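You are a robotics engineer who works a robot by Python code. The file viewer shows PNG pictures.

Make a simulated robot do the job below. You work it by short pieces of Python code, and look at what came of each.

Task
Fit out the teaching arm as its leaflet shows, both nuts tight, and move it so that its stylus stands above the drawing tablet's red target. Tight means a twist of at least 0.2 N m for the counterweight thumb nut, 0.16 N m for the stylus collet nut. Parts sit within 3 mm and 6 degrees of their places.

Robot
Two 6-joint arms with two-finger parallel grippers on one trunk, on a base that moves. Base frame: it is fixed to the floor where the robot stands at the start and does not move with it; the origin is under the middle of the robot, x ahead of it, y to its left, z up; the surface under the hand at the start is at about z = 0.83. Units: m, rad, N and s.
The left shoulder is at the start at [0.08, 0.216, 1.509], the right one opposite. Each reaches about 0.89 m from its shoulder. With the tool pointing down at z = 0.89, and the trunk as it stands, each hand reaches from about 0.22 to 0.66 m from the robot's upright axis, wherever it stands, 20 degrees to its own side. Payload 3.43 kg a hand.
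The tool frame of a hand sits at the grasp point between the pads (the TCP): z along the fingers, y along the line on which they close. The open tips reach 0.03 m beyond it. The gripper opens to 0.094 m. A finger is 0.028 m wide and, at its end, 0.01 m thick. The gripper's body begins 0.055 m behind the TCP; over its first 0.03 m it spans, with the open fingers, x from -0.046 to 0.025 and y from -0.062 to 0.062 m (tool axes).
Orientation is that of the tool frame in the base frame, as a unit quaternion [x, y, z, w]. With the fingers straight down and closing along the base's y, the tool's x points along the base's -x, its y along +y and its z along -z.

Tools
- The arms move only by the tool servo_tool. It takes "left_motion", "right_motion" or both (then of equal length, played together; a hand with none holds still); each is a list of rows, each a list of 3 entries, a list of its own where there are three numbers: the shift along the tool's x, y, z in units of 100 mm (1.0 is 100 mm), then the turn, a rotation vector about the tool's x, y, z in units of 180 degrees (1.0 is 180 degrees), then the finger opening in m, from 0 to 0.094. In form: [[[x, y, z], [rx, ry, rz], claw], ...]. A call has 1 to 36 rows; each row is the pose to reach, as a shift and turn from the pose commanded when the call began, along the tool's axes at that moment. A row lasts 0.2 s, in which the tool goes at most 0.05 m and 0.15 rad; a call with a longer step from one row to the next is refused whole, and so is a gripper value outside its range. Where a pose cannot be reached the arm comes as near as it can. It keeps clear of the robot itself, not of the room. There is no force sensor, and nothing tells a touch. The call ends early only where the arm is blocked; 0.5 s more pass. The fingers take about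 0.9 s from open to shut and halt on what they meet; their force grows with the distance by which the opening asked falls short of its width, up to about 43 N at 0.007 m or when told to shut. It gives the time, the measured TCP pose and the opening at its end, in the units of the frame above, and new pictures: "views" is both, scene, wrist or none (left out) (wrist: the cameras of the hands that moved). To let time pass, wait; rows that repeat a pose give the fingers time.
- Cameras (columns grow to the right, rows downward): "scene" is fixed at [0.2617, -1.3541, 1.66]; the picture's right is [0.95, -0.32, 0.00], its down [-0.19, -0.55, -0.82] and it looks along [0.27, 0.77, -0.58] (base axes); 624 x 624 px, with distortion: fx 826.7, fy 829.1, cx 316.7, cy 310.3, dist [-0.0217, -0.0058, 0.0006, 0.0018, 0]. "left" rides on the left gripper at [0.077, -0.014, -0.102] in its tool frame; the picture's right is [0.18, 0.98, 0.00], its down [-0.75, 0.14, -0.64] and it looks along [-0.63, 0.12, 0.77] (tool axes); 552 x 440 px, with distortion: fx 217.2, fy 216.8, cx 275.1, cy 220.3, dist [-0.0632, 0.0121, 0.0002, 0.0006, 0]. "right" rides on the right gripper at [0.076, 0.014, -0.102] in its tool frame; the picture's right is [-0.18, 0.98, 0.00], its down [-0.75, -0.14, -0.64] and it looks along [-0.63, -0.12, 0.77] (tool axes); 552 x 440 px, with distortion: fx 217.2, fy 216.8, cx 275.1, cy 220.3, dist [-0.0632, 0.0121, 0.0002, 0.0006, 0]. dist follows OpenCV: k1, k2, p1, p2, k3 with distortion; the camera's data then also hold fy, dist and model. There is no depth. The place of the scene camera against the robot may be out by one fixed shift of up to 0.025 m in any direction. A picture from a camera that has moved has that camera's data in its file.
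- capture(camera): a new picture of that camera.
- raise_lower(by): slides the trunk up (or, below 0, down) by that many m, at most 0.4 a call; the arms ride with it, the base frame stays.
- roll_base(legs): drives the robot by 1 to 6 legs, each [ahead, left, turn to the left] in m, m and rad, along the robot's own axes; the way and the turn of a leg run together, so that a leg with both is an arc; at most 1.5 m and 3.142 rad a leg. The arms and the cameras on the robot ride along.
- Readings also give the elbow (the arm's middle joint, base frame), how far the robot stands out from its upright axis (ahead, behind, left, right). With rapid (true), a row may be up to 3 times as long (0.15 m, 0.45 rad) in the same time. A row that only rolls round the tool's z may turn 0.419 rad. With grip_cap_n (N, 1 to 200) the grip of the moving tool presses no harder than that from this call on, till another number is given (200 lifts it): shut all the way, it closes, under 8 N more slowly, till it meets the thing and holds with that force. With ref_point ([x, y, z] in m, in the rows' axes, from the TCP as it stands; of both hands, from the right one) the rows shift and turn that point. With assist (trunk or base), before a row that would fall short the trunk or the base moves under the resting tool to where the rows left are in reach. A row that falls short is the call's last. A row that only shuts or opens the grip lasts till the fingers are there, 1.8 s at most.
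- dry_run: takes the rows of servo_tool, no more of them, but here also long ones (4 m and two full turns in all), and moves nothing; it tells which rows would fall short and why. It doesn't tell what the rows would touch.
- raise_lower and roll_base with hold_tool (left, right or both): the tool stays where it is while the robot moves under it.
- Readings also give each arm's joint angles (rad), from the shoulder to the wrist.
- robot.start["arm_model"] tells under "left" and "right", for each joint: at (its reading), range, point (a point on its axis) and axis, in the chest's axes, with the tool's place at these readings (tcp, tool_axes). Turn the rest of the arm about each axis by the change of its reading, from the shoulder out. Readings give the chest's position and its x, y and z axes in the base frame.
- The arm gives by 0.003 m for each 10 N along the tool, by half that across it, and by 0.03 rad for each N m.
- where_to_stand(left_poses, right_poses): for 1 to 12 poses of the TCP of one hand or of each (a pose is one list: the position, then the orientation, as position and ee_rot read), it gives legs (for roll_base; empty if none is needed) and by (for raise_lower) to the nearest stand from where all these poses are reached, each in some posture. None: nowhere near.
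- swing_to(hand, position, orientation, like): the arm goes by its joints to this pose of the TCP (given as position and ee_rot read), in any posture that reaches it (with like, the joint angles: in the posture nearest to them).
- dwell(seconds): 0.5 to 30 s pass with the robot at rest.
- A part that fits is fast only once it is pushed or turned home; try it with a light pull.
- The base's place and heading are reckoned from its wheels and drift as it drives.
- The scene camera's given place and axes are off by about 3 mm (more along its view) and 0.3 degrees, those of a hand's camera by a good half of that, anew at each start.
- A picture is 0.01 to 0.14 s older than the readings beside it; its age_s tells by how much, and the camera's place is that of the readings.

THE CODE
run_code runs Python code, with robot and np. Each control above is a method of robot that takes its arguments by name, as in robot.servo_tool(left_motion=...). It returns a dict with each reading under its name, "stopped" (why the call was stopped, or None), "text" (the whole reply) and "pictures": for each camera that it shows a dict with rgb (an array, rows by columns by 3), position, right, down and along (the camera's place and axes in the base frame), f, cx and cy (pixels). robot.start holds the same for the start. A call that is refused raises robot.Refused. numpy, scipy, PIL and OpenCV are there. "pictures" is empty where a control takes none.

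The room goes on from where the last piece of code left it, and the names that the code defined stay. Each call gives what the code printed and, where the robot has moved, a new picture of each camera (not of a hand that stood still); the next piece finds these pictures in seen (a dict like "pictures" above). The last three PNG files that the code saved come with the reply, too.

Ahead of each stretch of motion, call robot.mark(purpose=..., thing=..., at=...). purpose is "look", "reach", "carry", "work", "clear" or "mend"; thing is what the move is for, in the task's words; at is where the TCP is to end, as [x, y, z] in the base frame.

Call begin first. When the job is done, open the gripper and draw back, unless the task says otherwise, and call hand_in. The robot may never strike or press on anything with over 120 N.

Request:
begin()

```text
The code runs in /workdir/runs/start0.
time_s: 0.0
left_position: [0.5272, 0.0315, 1.0642]
left_ee_rot: [0.0, 1.0, 0.001, -0.001]
left_width: 0.0938
left_joint angles: [-0.391, 0.394, 0.0, 1.55, 0.0, -1.946, 0.391]
left_elbow: [0.2414, 0.149, 1.1868]
right_position: [0.4672, -0.4338, 1.0641]
right_ee_rot: [0.0, 1.0, 0.0, 0.0]
right_width: 0.0939
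right_joint angles: [0.515, 0.293, 0.0, 1.703, 0.0, -1.997, -0.515]
right_elbow: [0.2039, -0.2837, 1.1706]
trunk travel left (down, up): [-0.84, 0.0]
robot x, y, heading: [-0.0023, 0.0018, -0.005]
stands out: [0.576, 0.332, 0.307, 0.497]
chest position: [0.0009, 0.0003, 1.5081]
chest axes: [[1.0, 0.0, -0.0002], [0.0, 1.0, 0.0001], [0.0002, -0.0001, 1.0]]
at 0 s; pictures: scene, right, left
```

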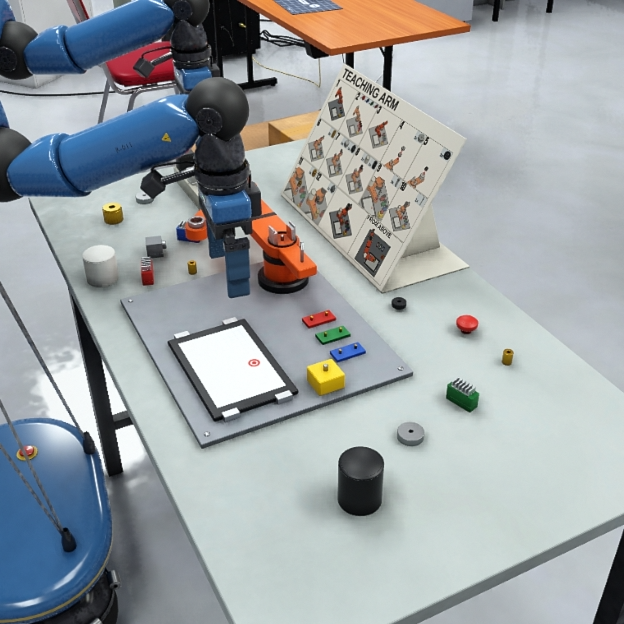

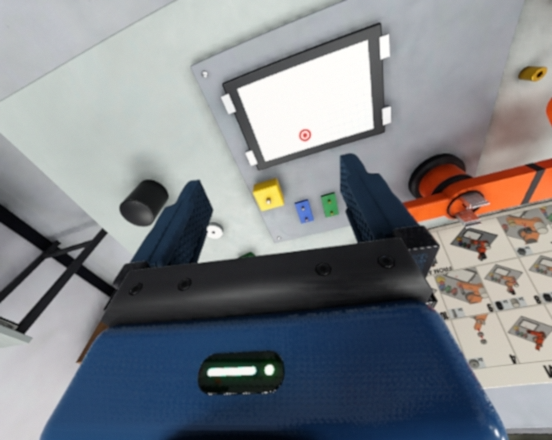

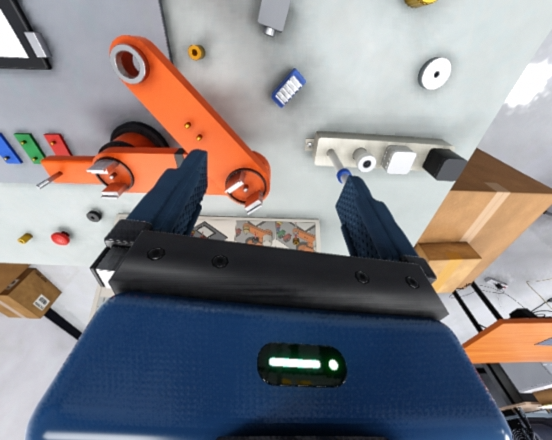

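```python
import cv2, os
from PIL import Image
print(os.getcwd())
S=robot.start
print(S.keys())
for k,p in S['pictures'].items():
    print(k,{a:(b if a!='rgb' else b.shape) for a,b in p.items()})
print(S['arm_model'])
def crop(img,x0,y0,x1,y1,s,name):
    c=img[y0:y1,x0:x1]
    c=cv2.resize(c,None,fx=s,fy=s,interpolation=cv2.INTER_CUBIC)
    Image.fromarray(c).save(name)
sc=S['pictures']['scene']['rgb']
crop(sc,270,55,480,300,5,'a.png')
crop(sc,70,150,330,310,5,'b.png')
crop(S['pictures']['left']['rgb'],0,0,552,300,2.5,'c.png')
```

```text
/workdir/runs/start0
dict_keys(['stopped', 'text', 'time_s', 'left_position', 'left_ee_rot', 'left_width', 'left_joint angles', 'left_elbow', 'right_position', 'right_ee_rot', 'right_width', 'right_joint angles', 'right_elbow', 'trunk travel left (down, up)', 'robot x, y, heading', 'stands out', 'chest position', 'chest axes', 'pictures', 'arm_model'])
scene {'position': array([ 0.2617, -1.3541,  1.66  ]), 'right': array([ 0.9457, -0.3249,  0.    ]), 'down': array([-0.1878, -0.5465, -0.8161]), 'along': array([ 0.2652,  0.7718, -0.5779]), 'f': 826.7, 'cx': 316.7, 'cy': 310.3, 'fy': 829.1, 'dist': array([-0.0217, -0.0058,  0.0006,  0.0018,  0.    ]), 'model': 'radial', 'age_s': 0.081, 'rgb': (624, 624, 3)}
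right {'position': array([ 0.3913, -0.42  ,  1.1658]), 'right': array([ 1.847e-01,  9.828e-01, -1.000e-04]), 'down': array([ 0.7528, -0.1414,  0.643 ]), 'along': array([ 0.6319, -0.1188, -0.7659]), 'f': 217.2, 'cx': 275.1, 'cy': 220.3, 'fy': 216.8, 'dist': array([-0.0632,  0.0121,  0.0002,  0.0006,  0.    ]), 'model': 'radial', 'age_s': 0.029, 'rgb': (440, 552, 3)}
left {'position': array([0.4481, 0.0182, 1.1677]), 'right': array([-1.836e-01,  9.830e-01,  7.000e-04]), 'down': array([0.7546, 0.1405, 0.641 ]), 'along': array([ 0.63  ,  0.1182, -0.7676]), 'f': 217.2, 'cx': 275.1, 'cy': 220.3, 'fy': 216.8, 'dist': array([-0.0632,  0.0121,  0.0002,  0.0006,  0.    ]), 'model': 'radial', 'age_s': 0.029, 'rgb': (440, 552, 3)}
{'left': {'at': [-0.39026, 0.39462, 0.0, 1.55055, 0.0, -1.94534, 0.39026], 'range': [[-1.8675, 1.8675], [-1.15192, 2.16421], [0.0, 0.0], [0.03491, 2.56563], [-2.86234, 2.86234], [-2.00713, 2.00713], [-3.00197, 3.00197]], 'point': [[0.0796, 0.2158, 0.1021], [0.0796, 0.2158, 0.0002], [0.1183, 0.1999, -0.1002], [0.2402, 0.1497, -0.3201], [0.3402, 0.1086, -0.3174], [0.526, 0.0322, -0.2383], [0.526, 0.0322, -0.3083]], 'axis': [[-0.0002, 0.0001, 1.0], [-0.3804, -0.9248, 0.0], [0.0, 0.0, 0.0], [-0.3804, -0.9248, 0.0], [-0.8607, 0.354, -0.366], [-0.3803, -0.9248, -0.0001], [-0.0002, 0.0, 1.0]], 'slides': [False, False, False, False, False, False, False], 'tcp': [0.5261, 0.0322, -0.4433], 'tool_axes': [[-1.0, 0.0, -0.0002], [0.0, 1.0, 0.0], [0.0002, 0.0, -1.0]]}, 'right': {'at': [0.5154, 0.29304, 0.0, 1.70414, 0.0, -1.99718, -0.5154], 'range': [[-1.8675, 1.8675], [-1.15192, 2.16421], [0.0, 0.0], [0.03491, 2.56563], [-2.86234, 2.86234], [-2.00713, 2.00713], [-3.00197, 3.00197]], 'point': [[0.0796, -0.2155, 0.1021], [0.0796, -0.2155, 0.0002], [0.107, -0.231, -0.1038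], [0.2017, -0.2846, -0.336], [0.2955, -0.3377, -0.3277], [0.4665, -0.4346, -0.2383], [0.4665, -0.4346, -0.3083]], 'axis': [[0.0002, -0.0001, -1.0], [-0.4929, -0.8701, 0.0], [0.0, 0.0, 0.0], [-0.4929, -0.8701, 0.0], [0.7921, -0.4487, 0.4138], [-0.4929, -0.8701, 0.0], [0.0002, -0.0001, -1.0]], 'slides': [False, False, False, False, False, False, False], 'tcp': [0.4666, -0.4347, -0.4433], 'tool_axes': [[-1.0, 0.0, -0.0002], [0.0, 1.0, -0.0001], [0.0002, -0.0001, -1.0]]}}
at 0 s; pictures: a.png, b.png, c.png
```

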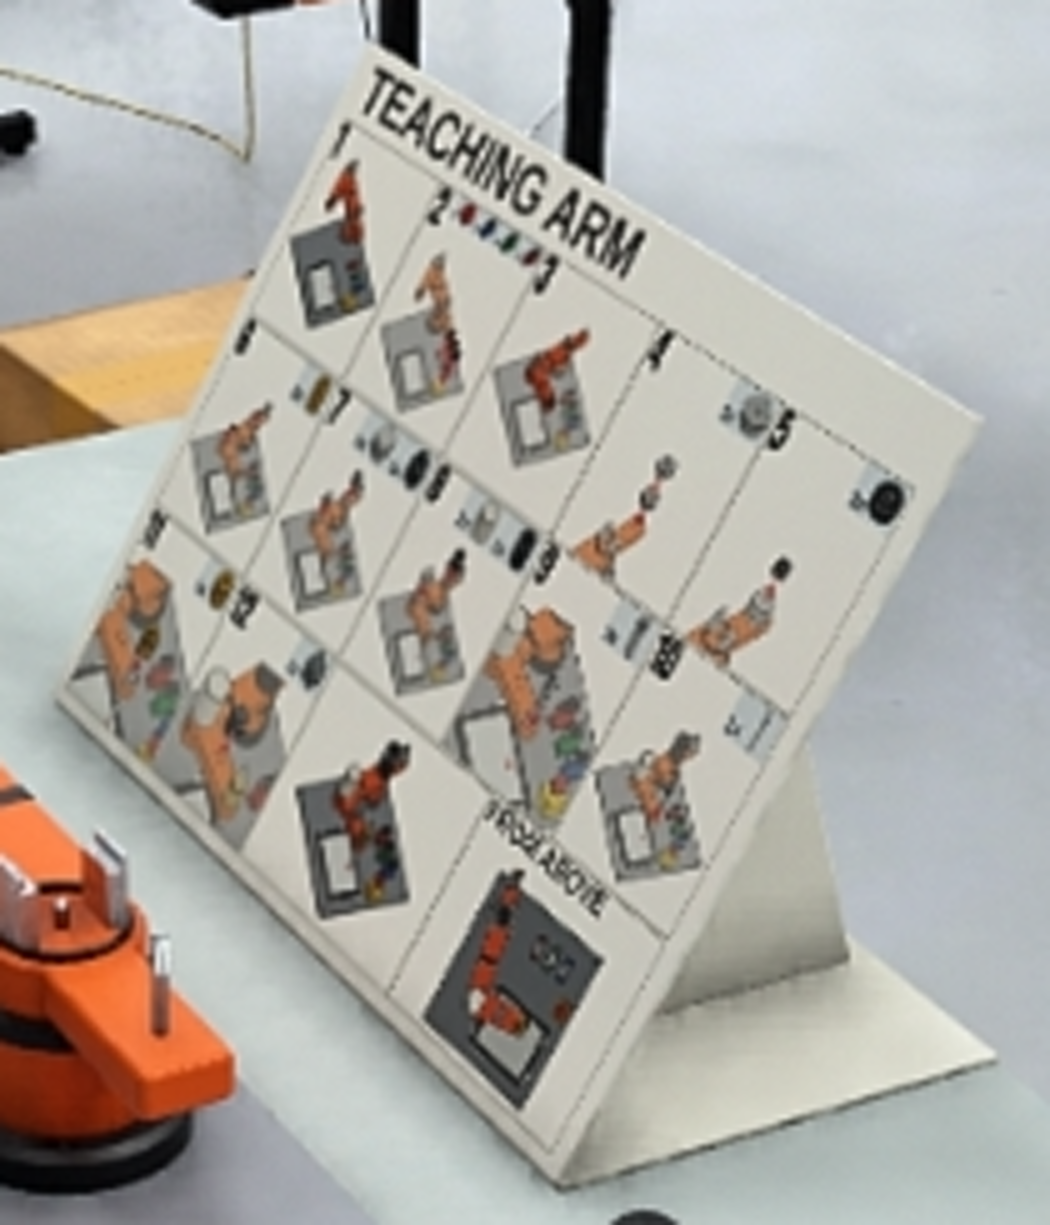

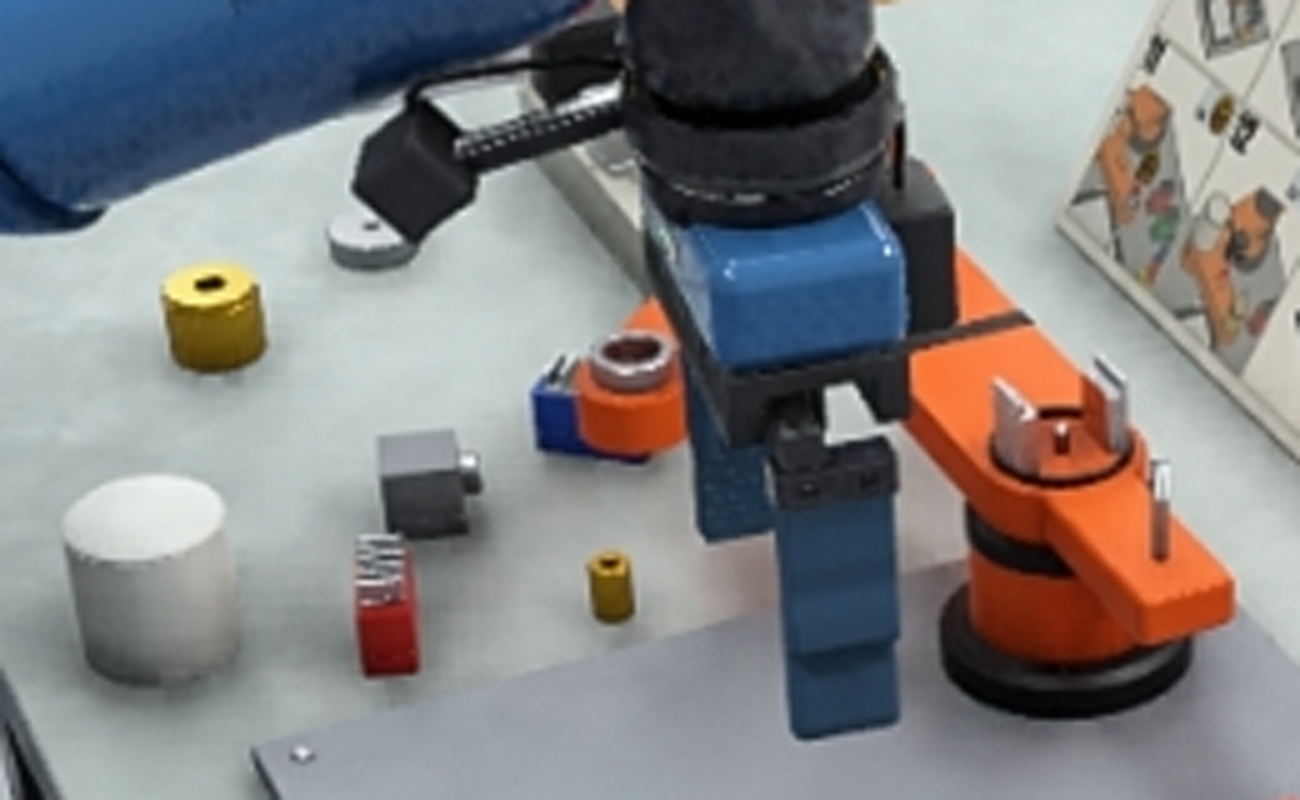

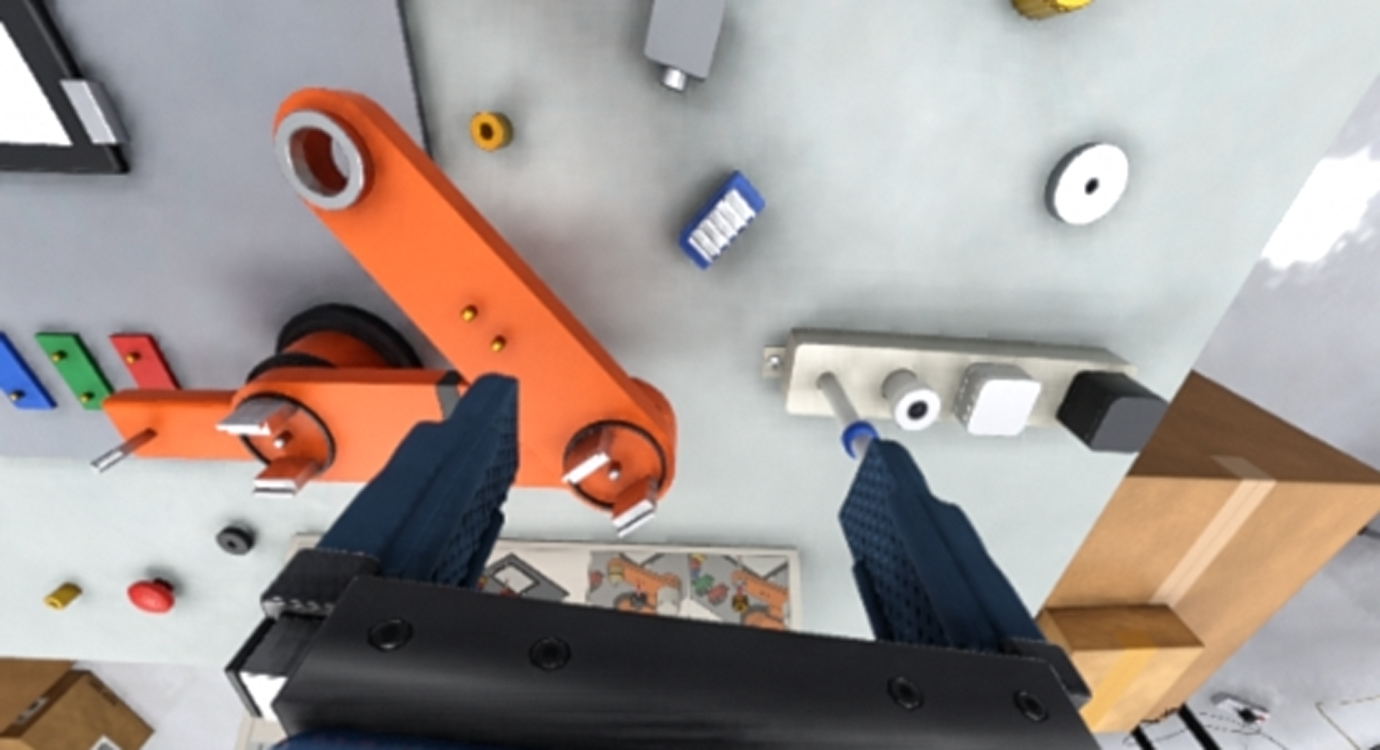

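```python
from scipy.spatial.transform import Rotation as Rot
def K(p): return np.array([[p['f'],0,p['cx']],[0,p['fy'],p['cy']],[0,0,1.]])
def Rm(p):
    R=np.array([p['right'],p['down'],p['along']],float)
    u,s,vt=np.linalg.svd(R); return u@vt
def ray(p,uv):
    q=cv2.undistortPointsIter(np.array(uv,float).reshape(-1,1,2),K(p),np.array(p['dist'],float),None,None,(cv2.TERM_CRITERIA_COUNT|cv2.TERM_CRITERIA_EPS,50,1e-9)).reshape(-1,2)
    d=np.c_[q,np.ones(len(q))]@Rm(p)
    d/=np.linalg.norm(d,axis=1)[:,None]
    return d[0] if np.ndim(uv)==1 else d
def onz(p,uv,z):
    d=ray(p,uv); o=np.array(p['position'])
    t=(z-o[2])/d[...,2]
    return o+d*np.asarray(t)[...,None]
def proj(p,P):
    P=np.array(P,float); one=P.ndim==1
    Q=(P.reshape(-1,3)-p['position'])@Rm(p).T
    x=Q[:,0]/Q[:,2]; y=Q[:,1]/Q[:,2]; r2=x*x+y*y
    k1,k2,p1,p2,k3=p['dist']
    f=1+k1*r2+k2*r2**2+k3*r2**3
    xd=x*f+2*p1*x*y+p2*(r2+2*x*x); yd=y*f+p1*(r2+2*y*y)+2*p2*x*y
    uv=np.c_[xd*p['f']+p['cx'],yd*p['fy']+p['cy']]
    return uv[0] if one else uv
def tri(obs):
    A=np.zeros((3,3));b=np.zeros(3)
    for p,uv in obs:
        d=ray(p,uv);M=np.eye(3)-np.outer(d,d);A+=M;b+=M@p['position']
    X=np.linalg.solve(A,b)
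    return X,[np.round(proj(p,X)-uv,1) for p,uv in obs]
def cap(cam,n=1):
    ims=[]
    for i in range(n):
        r=robot.capture(camera=cam); p=r['pictures'][cam]; ims.append(p['rgb'].astype(np.float32))
    p=dict(p); p['rgb']=np.clip(np.mean(ims,0)+0.5,0,255).astype(np.uint8); return p
np.set_printoptions(precision=4,suppress=True,linewidth=160)
sc0=cap('scene',8); L0=cap('left',6); R0=cap('right',6)
print(sc0['position'],L0['position'],R0['position'])
src=np.float32([[270+368/5,55+42/5],[270+985/5,55+417/5],[270+560/5,55+1185/5],[270+55/5,55+705/5]])
W,H=1600,1100
M=cv2.getPerspectiveTransform(src,np.float32([[0,0],[W,0],[W,H],[0,H]]))
Image.fromarray(cv2.warpPerspective(sc0['rgb'],M,(W,H),flags=cv2.INTER_LANCZOS4)).save('a.png')
crop(R0['rgb'],400,150,552,400,5,'b.png')
crop(sc0['rgb'],280,270,540,530,5,'c.png')
```

```text
[ 0.2617 -1.3541  1.66  ] [0.4481 0.0182 1.1677] [ 0.3913 -0.42    1.1658]
at 0 s; pictures: a.png, b.png, c.png
```

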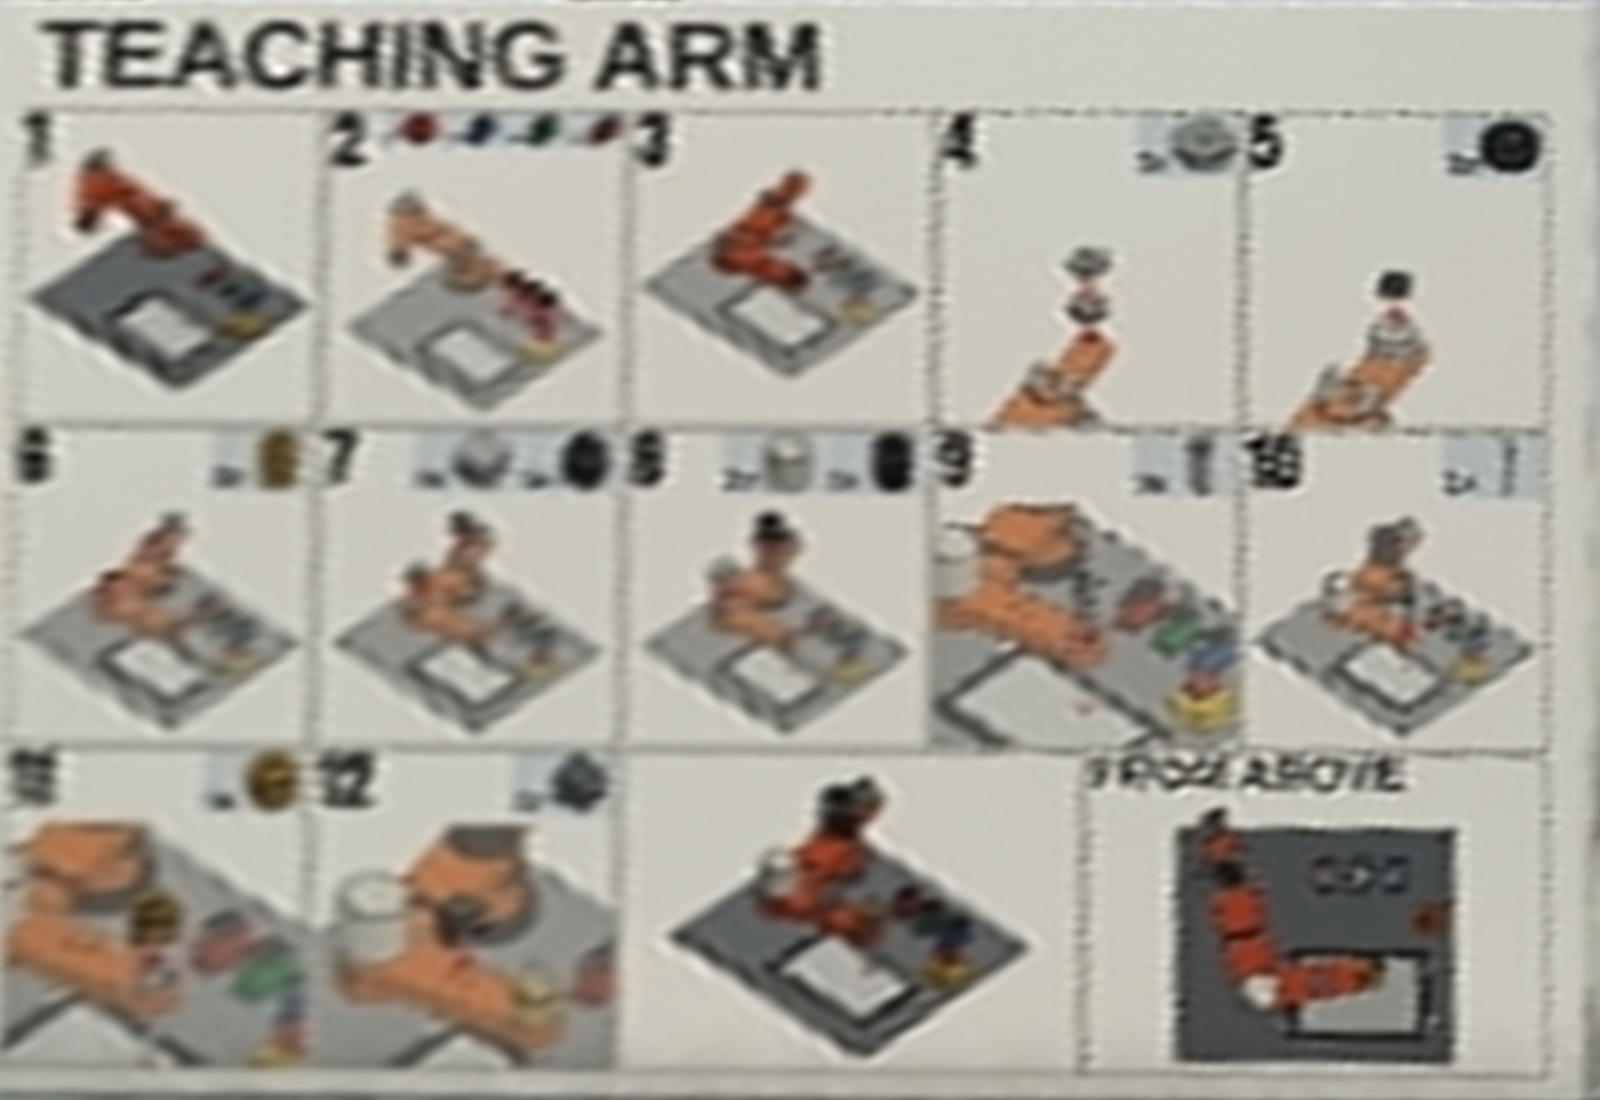

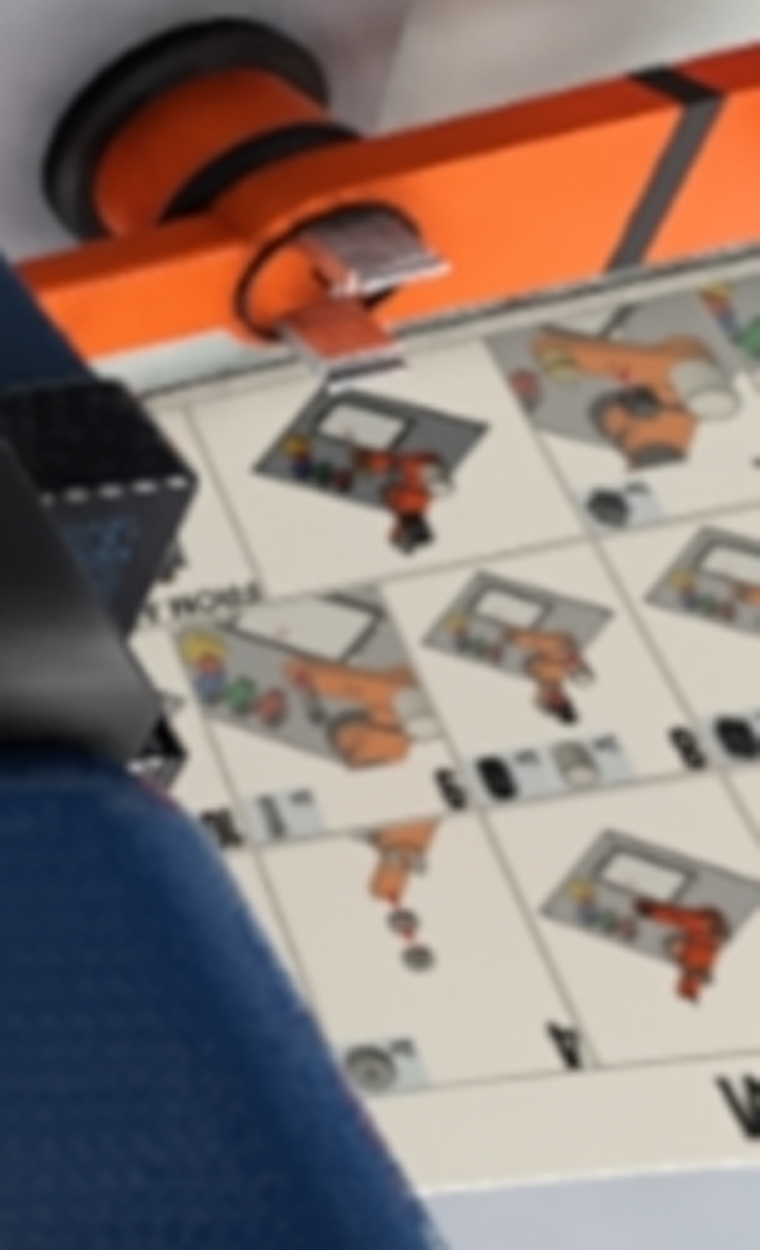

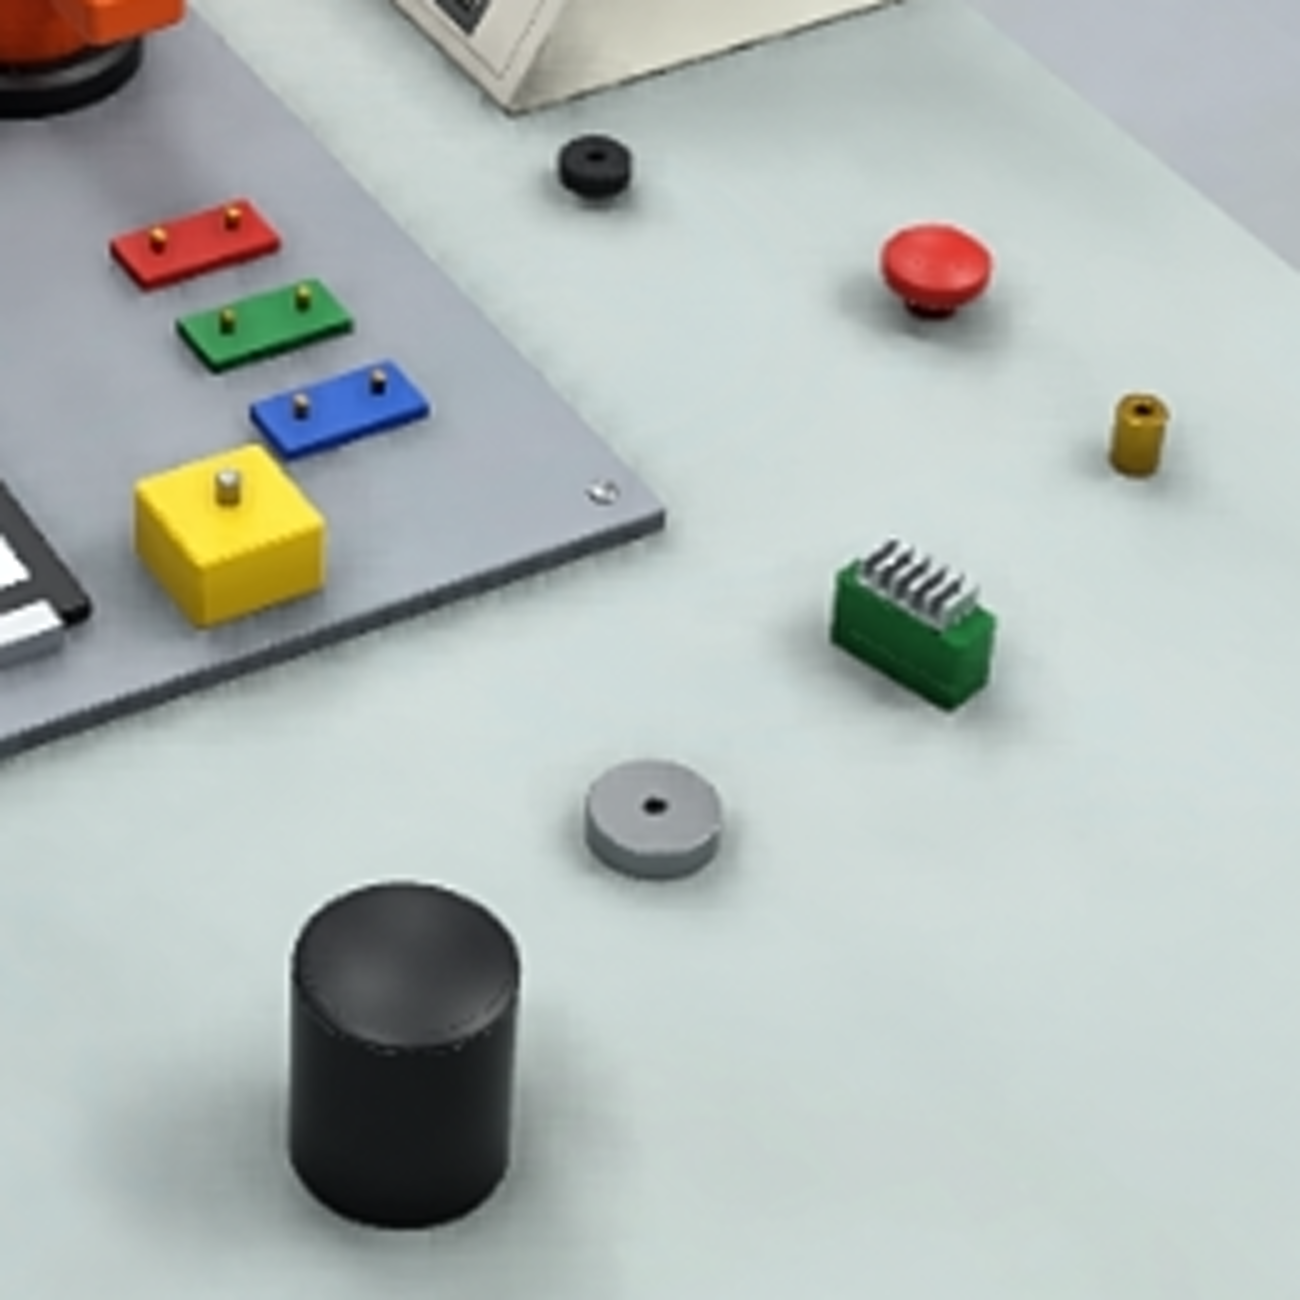

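```python
def zoom(p,x0,y0,x1,y1,s,name,pts=None,step=None,gain=1.0,gamma=1.0):
    img=p['rgb'] if isinstance(p,dict) else p
    x0,y0,x1,y1=int(x0),int(y0),int(x1),int(y1)
    M=np.float32([[s,0,-x0*s],[0,s,-y0*s]])   # out = (pix - x0)*s
    c=cv2.warpAffine(img,M,(int((x1-x0)*s),int((y1-y0)*s)),flags=cv2.INTER_CUBIC)
    if gain!=1 or gamma!=1: c=np.clip(255*((c/255.)**gamma)*gain,0,255).astype(np.uint8)
    c=np.ascontiguousarray(c)
    if step is None: step=10 if s>=5 else 20 if s>=2.4 else 50
    for x in range((x0//step+1)*step,x1,step):
        X=int((x-x0)*s); cv2.line(c,(X,0),(X,8),(255,0,255),1); cv2.putText(c,str(x),(X-12,20),0,0.38,(255,0,255),1)
    for y in range((y0//step+1)*step,y1,step):
        Y=int((y-y0)*s); cv2.line(c,(0,Y),(8,Y),(255,0,255),1); cv2.putText(c,str(y),(10,Y+4),0,0.38,(255,0,255),1)
    if pts is not None:
        for q in np.array(pts).reshape(-1,2):
            if np.all(np.abs(q)<5000): cv2.circle(c,(int(round((q[0]-x0)*s)),int(round((q[1]-y0)*s))),1,(0,255,0),-1)
    if name: Image.fromarray(c).save(name)
    return c
zoom(L0,0,0,280,260,5,'a.png');zoom(R0,180,0,552,260,4,'b.png');zoom(sc0,110,200,430,460,4.5,'c.png');
```

```text
at 0 s; pictures: a.png, b.png, c.png
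```

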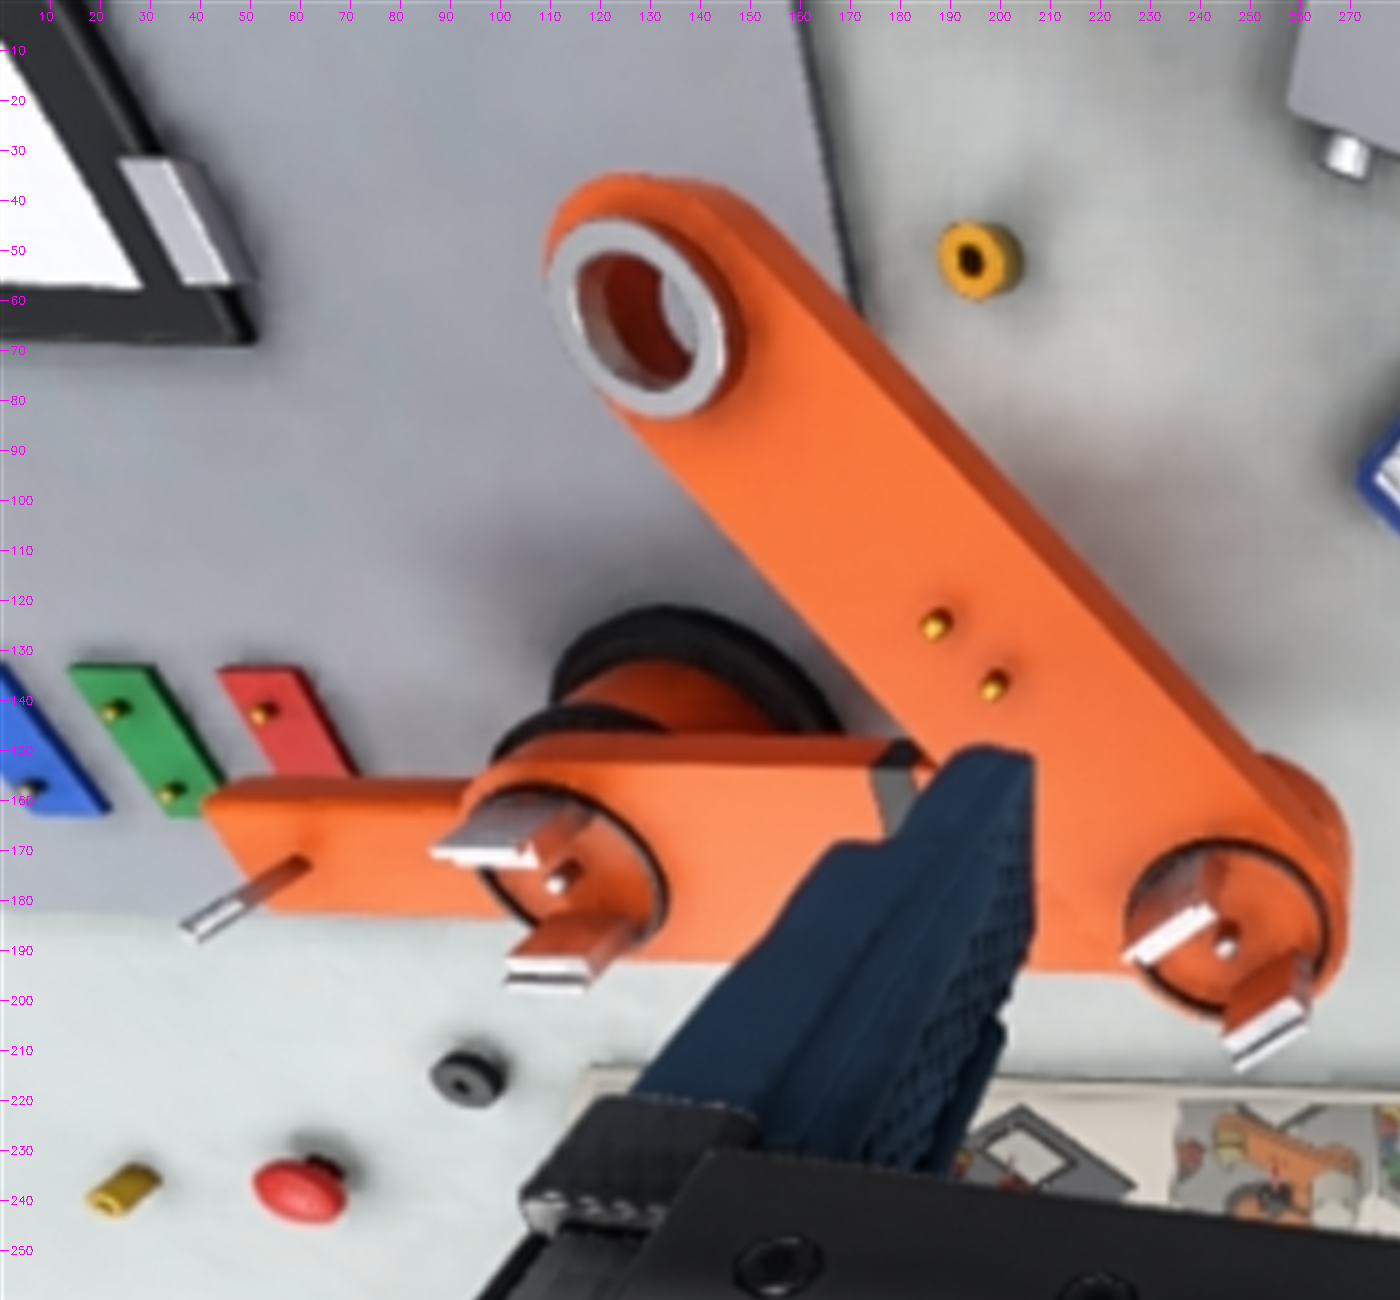

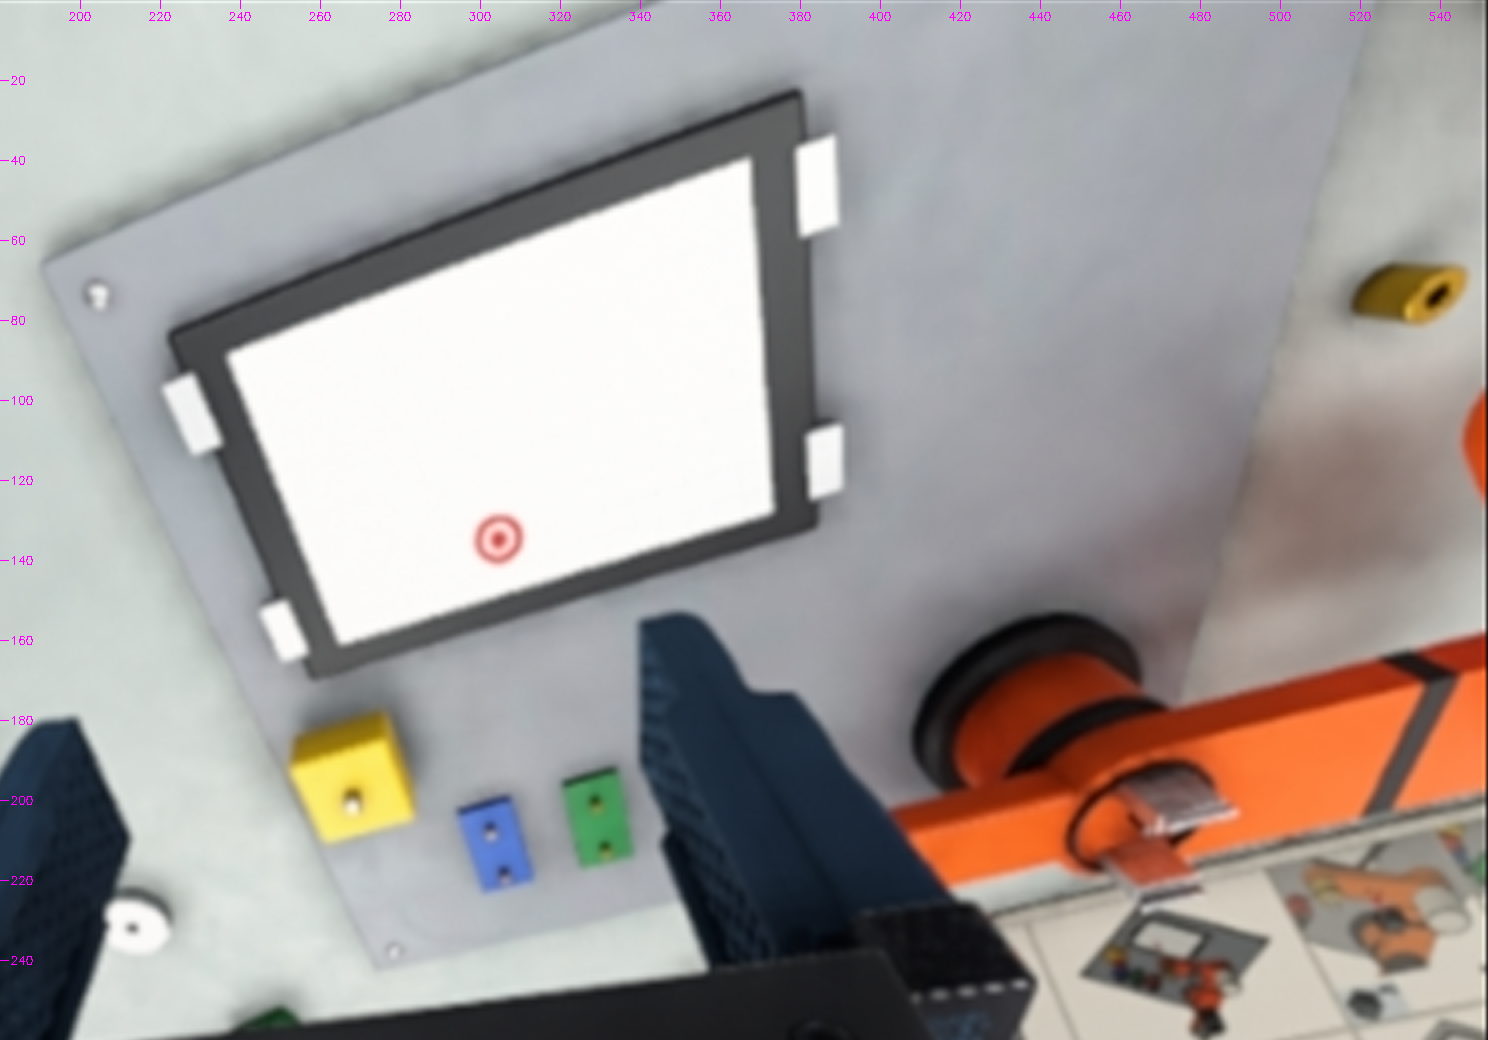

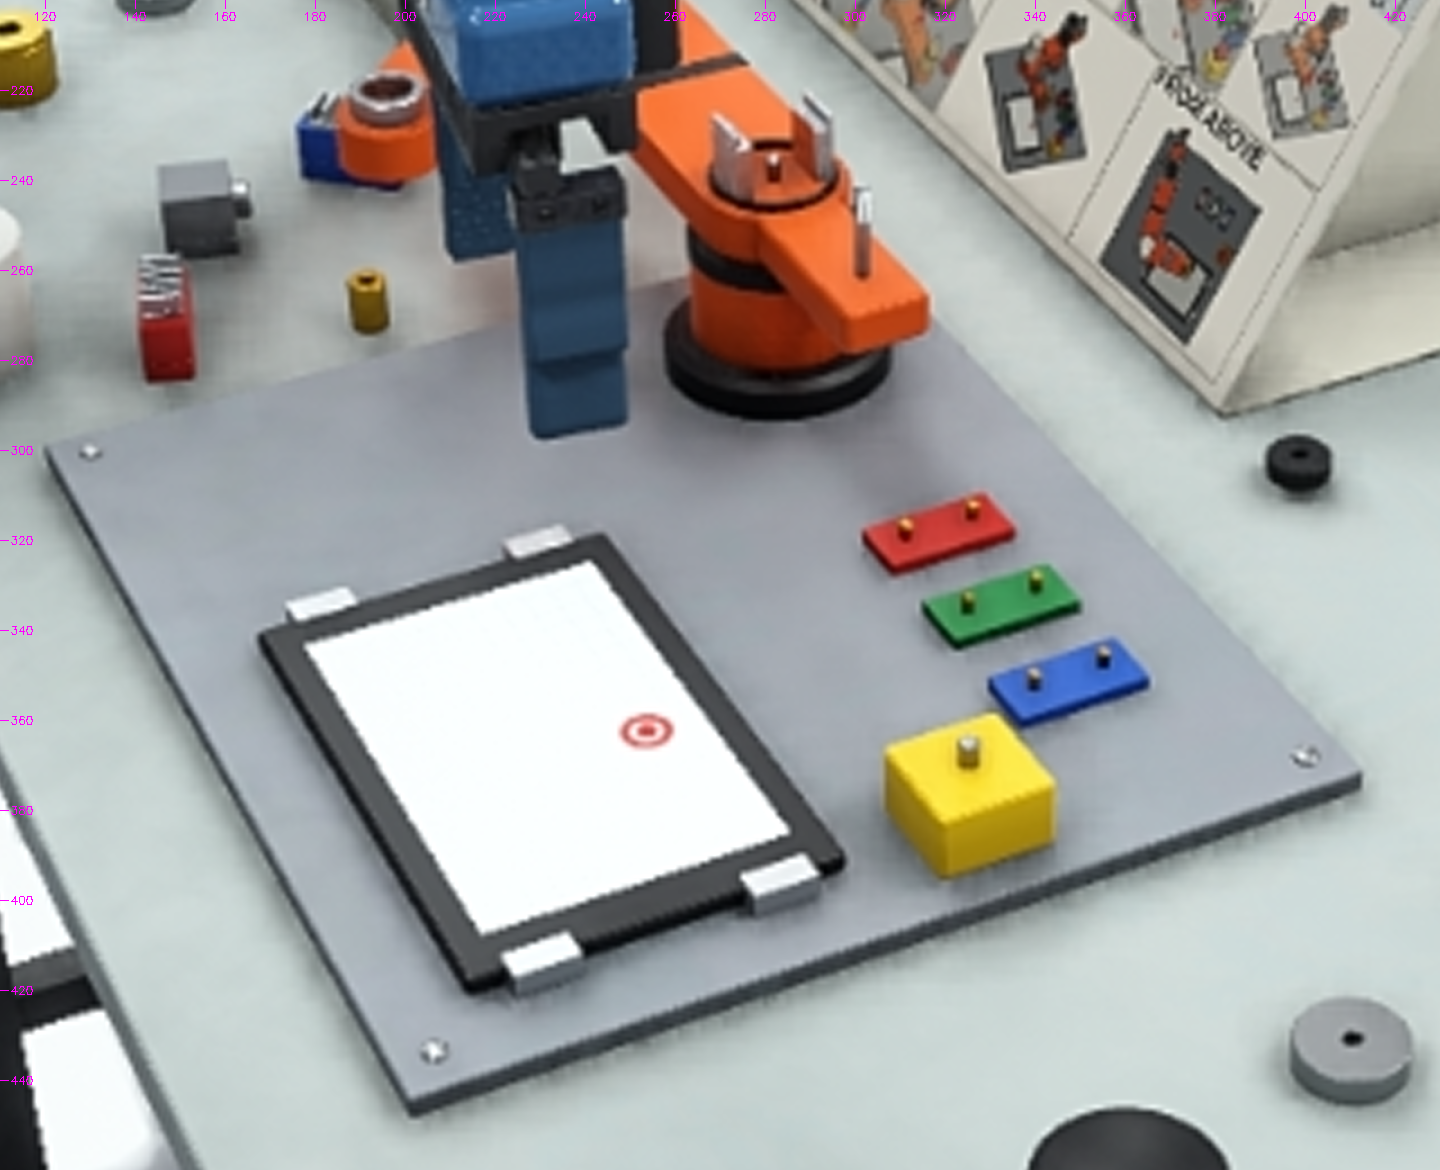

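```python
from scipy.optimize import least_squares
l=lambda x,y:np.array([x/5,y/5]); r_=lambda x,y:np.array([180+x/4,y/4]); s_=lambda x,y:np.array([110+x/4.5,200+y/4.5])
O={'coup':dict(L=l(971,260),R=r_(1438,294),S=s_(367,279)),
'w1':dict(L=l(143,289),R=r_(775,511),S=s_(591,561)),
'w2':dict(R=r_(751,157),S=s_(304,645)),'w3':dict(R=r_(226,354),S=s_(483,935)),'w4':dict(R=r_(339,645),S=s_(790,831)),
'tgt':dict(R=r_(499,539),S=s_(646,731)),
'g1':dict(L=l(110,712),R=r_(596,806),S=s_(967,598)),'g2':dict(L=l(166,795),R=r_(606,853),S=s_(1036,576)),
'r1':dict(L=l(260,715),S=s_(905,524)),'b1':dict(R=r_(491,834),S=s_(1034,673)),'b2':dict(L=l(27,791),R=r_(505,879),S=s_(1103,652)),
'ypin':dict(R=r_(353,807),S=s_(968,744)),'disc':dict(R=r_(132,928),S=s_(1353,1039)),
'shaft1':dict(L=l(556,885),S=s_(773,160)),'stud':dict(L=l(190,934),S=s_(862,190)),'ring':dict(L=l(637,319),S=s_(385,90)),'tnut':dict(L=l(459,1085),S=s_(1299,455)),
'scr1':dict(R=r_(98,296),S=s_(434,1050)),'scr2':dict(R=r_(394,952),S=s_(1306,755))}
def adj(p,d):
    q=dict(p); R=Rot.from_rotvec(d[3:6]).as_matrix()
    q['position']=np.array(p['position'])+d[:3]
    for k in('right','down','along'): q[k]=R@np.array(p[k])
    return q
names=list(O)
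base=dict(L=L0,R=R0,S=sc0)
X0=np.array([tri([(base[c],uv) for c,uv in O[n].items()])[0] for n in names])
def res(v):
    cams=dict(L=adj(L0,v[0:6]),R=adj(R0,v[6:12]),S=adj(sc0,v[12:18]))
    X=v[18:].reshape(-1,3); out=[]
    for i,n in enumerate(names):
        for c,uv in O[n].items(): out+=list((proj(cams[c],X[i])-uv)/0.4)
    out+=list(v[0:3]/0.0015)+list(v[3:6]/0.003)+list(v[6:9]/0.0015)+list(v[9:12]/0.003)+list(v[12:15]/0.015)+list(v[15:18]/0.005)
    zs=X[[1,2,3,4,5],2]; out+=list((zs-zs.mean())/0.0003)
    return np.array(out)
sol=least_squares(res,np.r_[np.zeros(18),X0.ravel()])
v=sol.x; print(v[:18].reshape(3,6), np.sqrt(np.mean(sol.fun**2)))
for n,x in zip(names,v[18:].reshape(-1,3)): print(n,x)
dS=v[12:18].copy(); SC=adj(sc0,dS); La=adj(L0,v[:6]); Ra=adj(R0,v[6:12])
zoom(L0,250,0,500,220,5.5,'a.png');zoom(sc0,70,160,230,300,8,'b.png');
```

```text
[[ 0.0014 -0.0005 -0.0004 -0.0003 -0.0022 -0.0013]
 [-0.0015  0.0006  0.0005  0.0012  0.0016  0.0036]
 [ 0.0113 -0.0192 -0.0117 -0.0022  0.0028 -0.0006]] 0.36987869590227634
coup [ 0.4729 -0.0792  0.8389]
w1 [ 0.5113 -0.2929  0.8366]
w2 [ 0.4019 -0.3084  0.8366]
w3 [ 0.4261 -0.4783  0.8366]
w4 [ 0.5353 -0.4627  0.8367]
tgt [ 0.5042 -0.3951  0.8366]
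g1 [ 0.6333 -0.3628  0.8387]
g2 [ 0.6614 -0.3589  0.8391]
r1 [ 0.6265 -0.3125  0.8389]
b1 [ 0.6405 -0.4122  0.8391]
b2 [ 0.6684 -0.4082  0.8388]
ypin [ 0.5962 -0.4691  0.8634]
disc [ 0.6761 -0.6067  0.8285]
shaft1 [ 0.6209 -0.1716  0.9178]
stud [ 0.6319 -0.2498  0.9461]
ring [ 0.4832 -0.1082  0.9405]
tnut [ 0.7879 -0.3085  0.8306]
scr1 [ 0.4014 -0.5165  0.8282]
scr2 [ 0.7191 -0.4723  0.8279]
at 0 s; pictures: a.png, b.png
```

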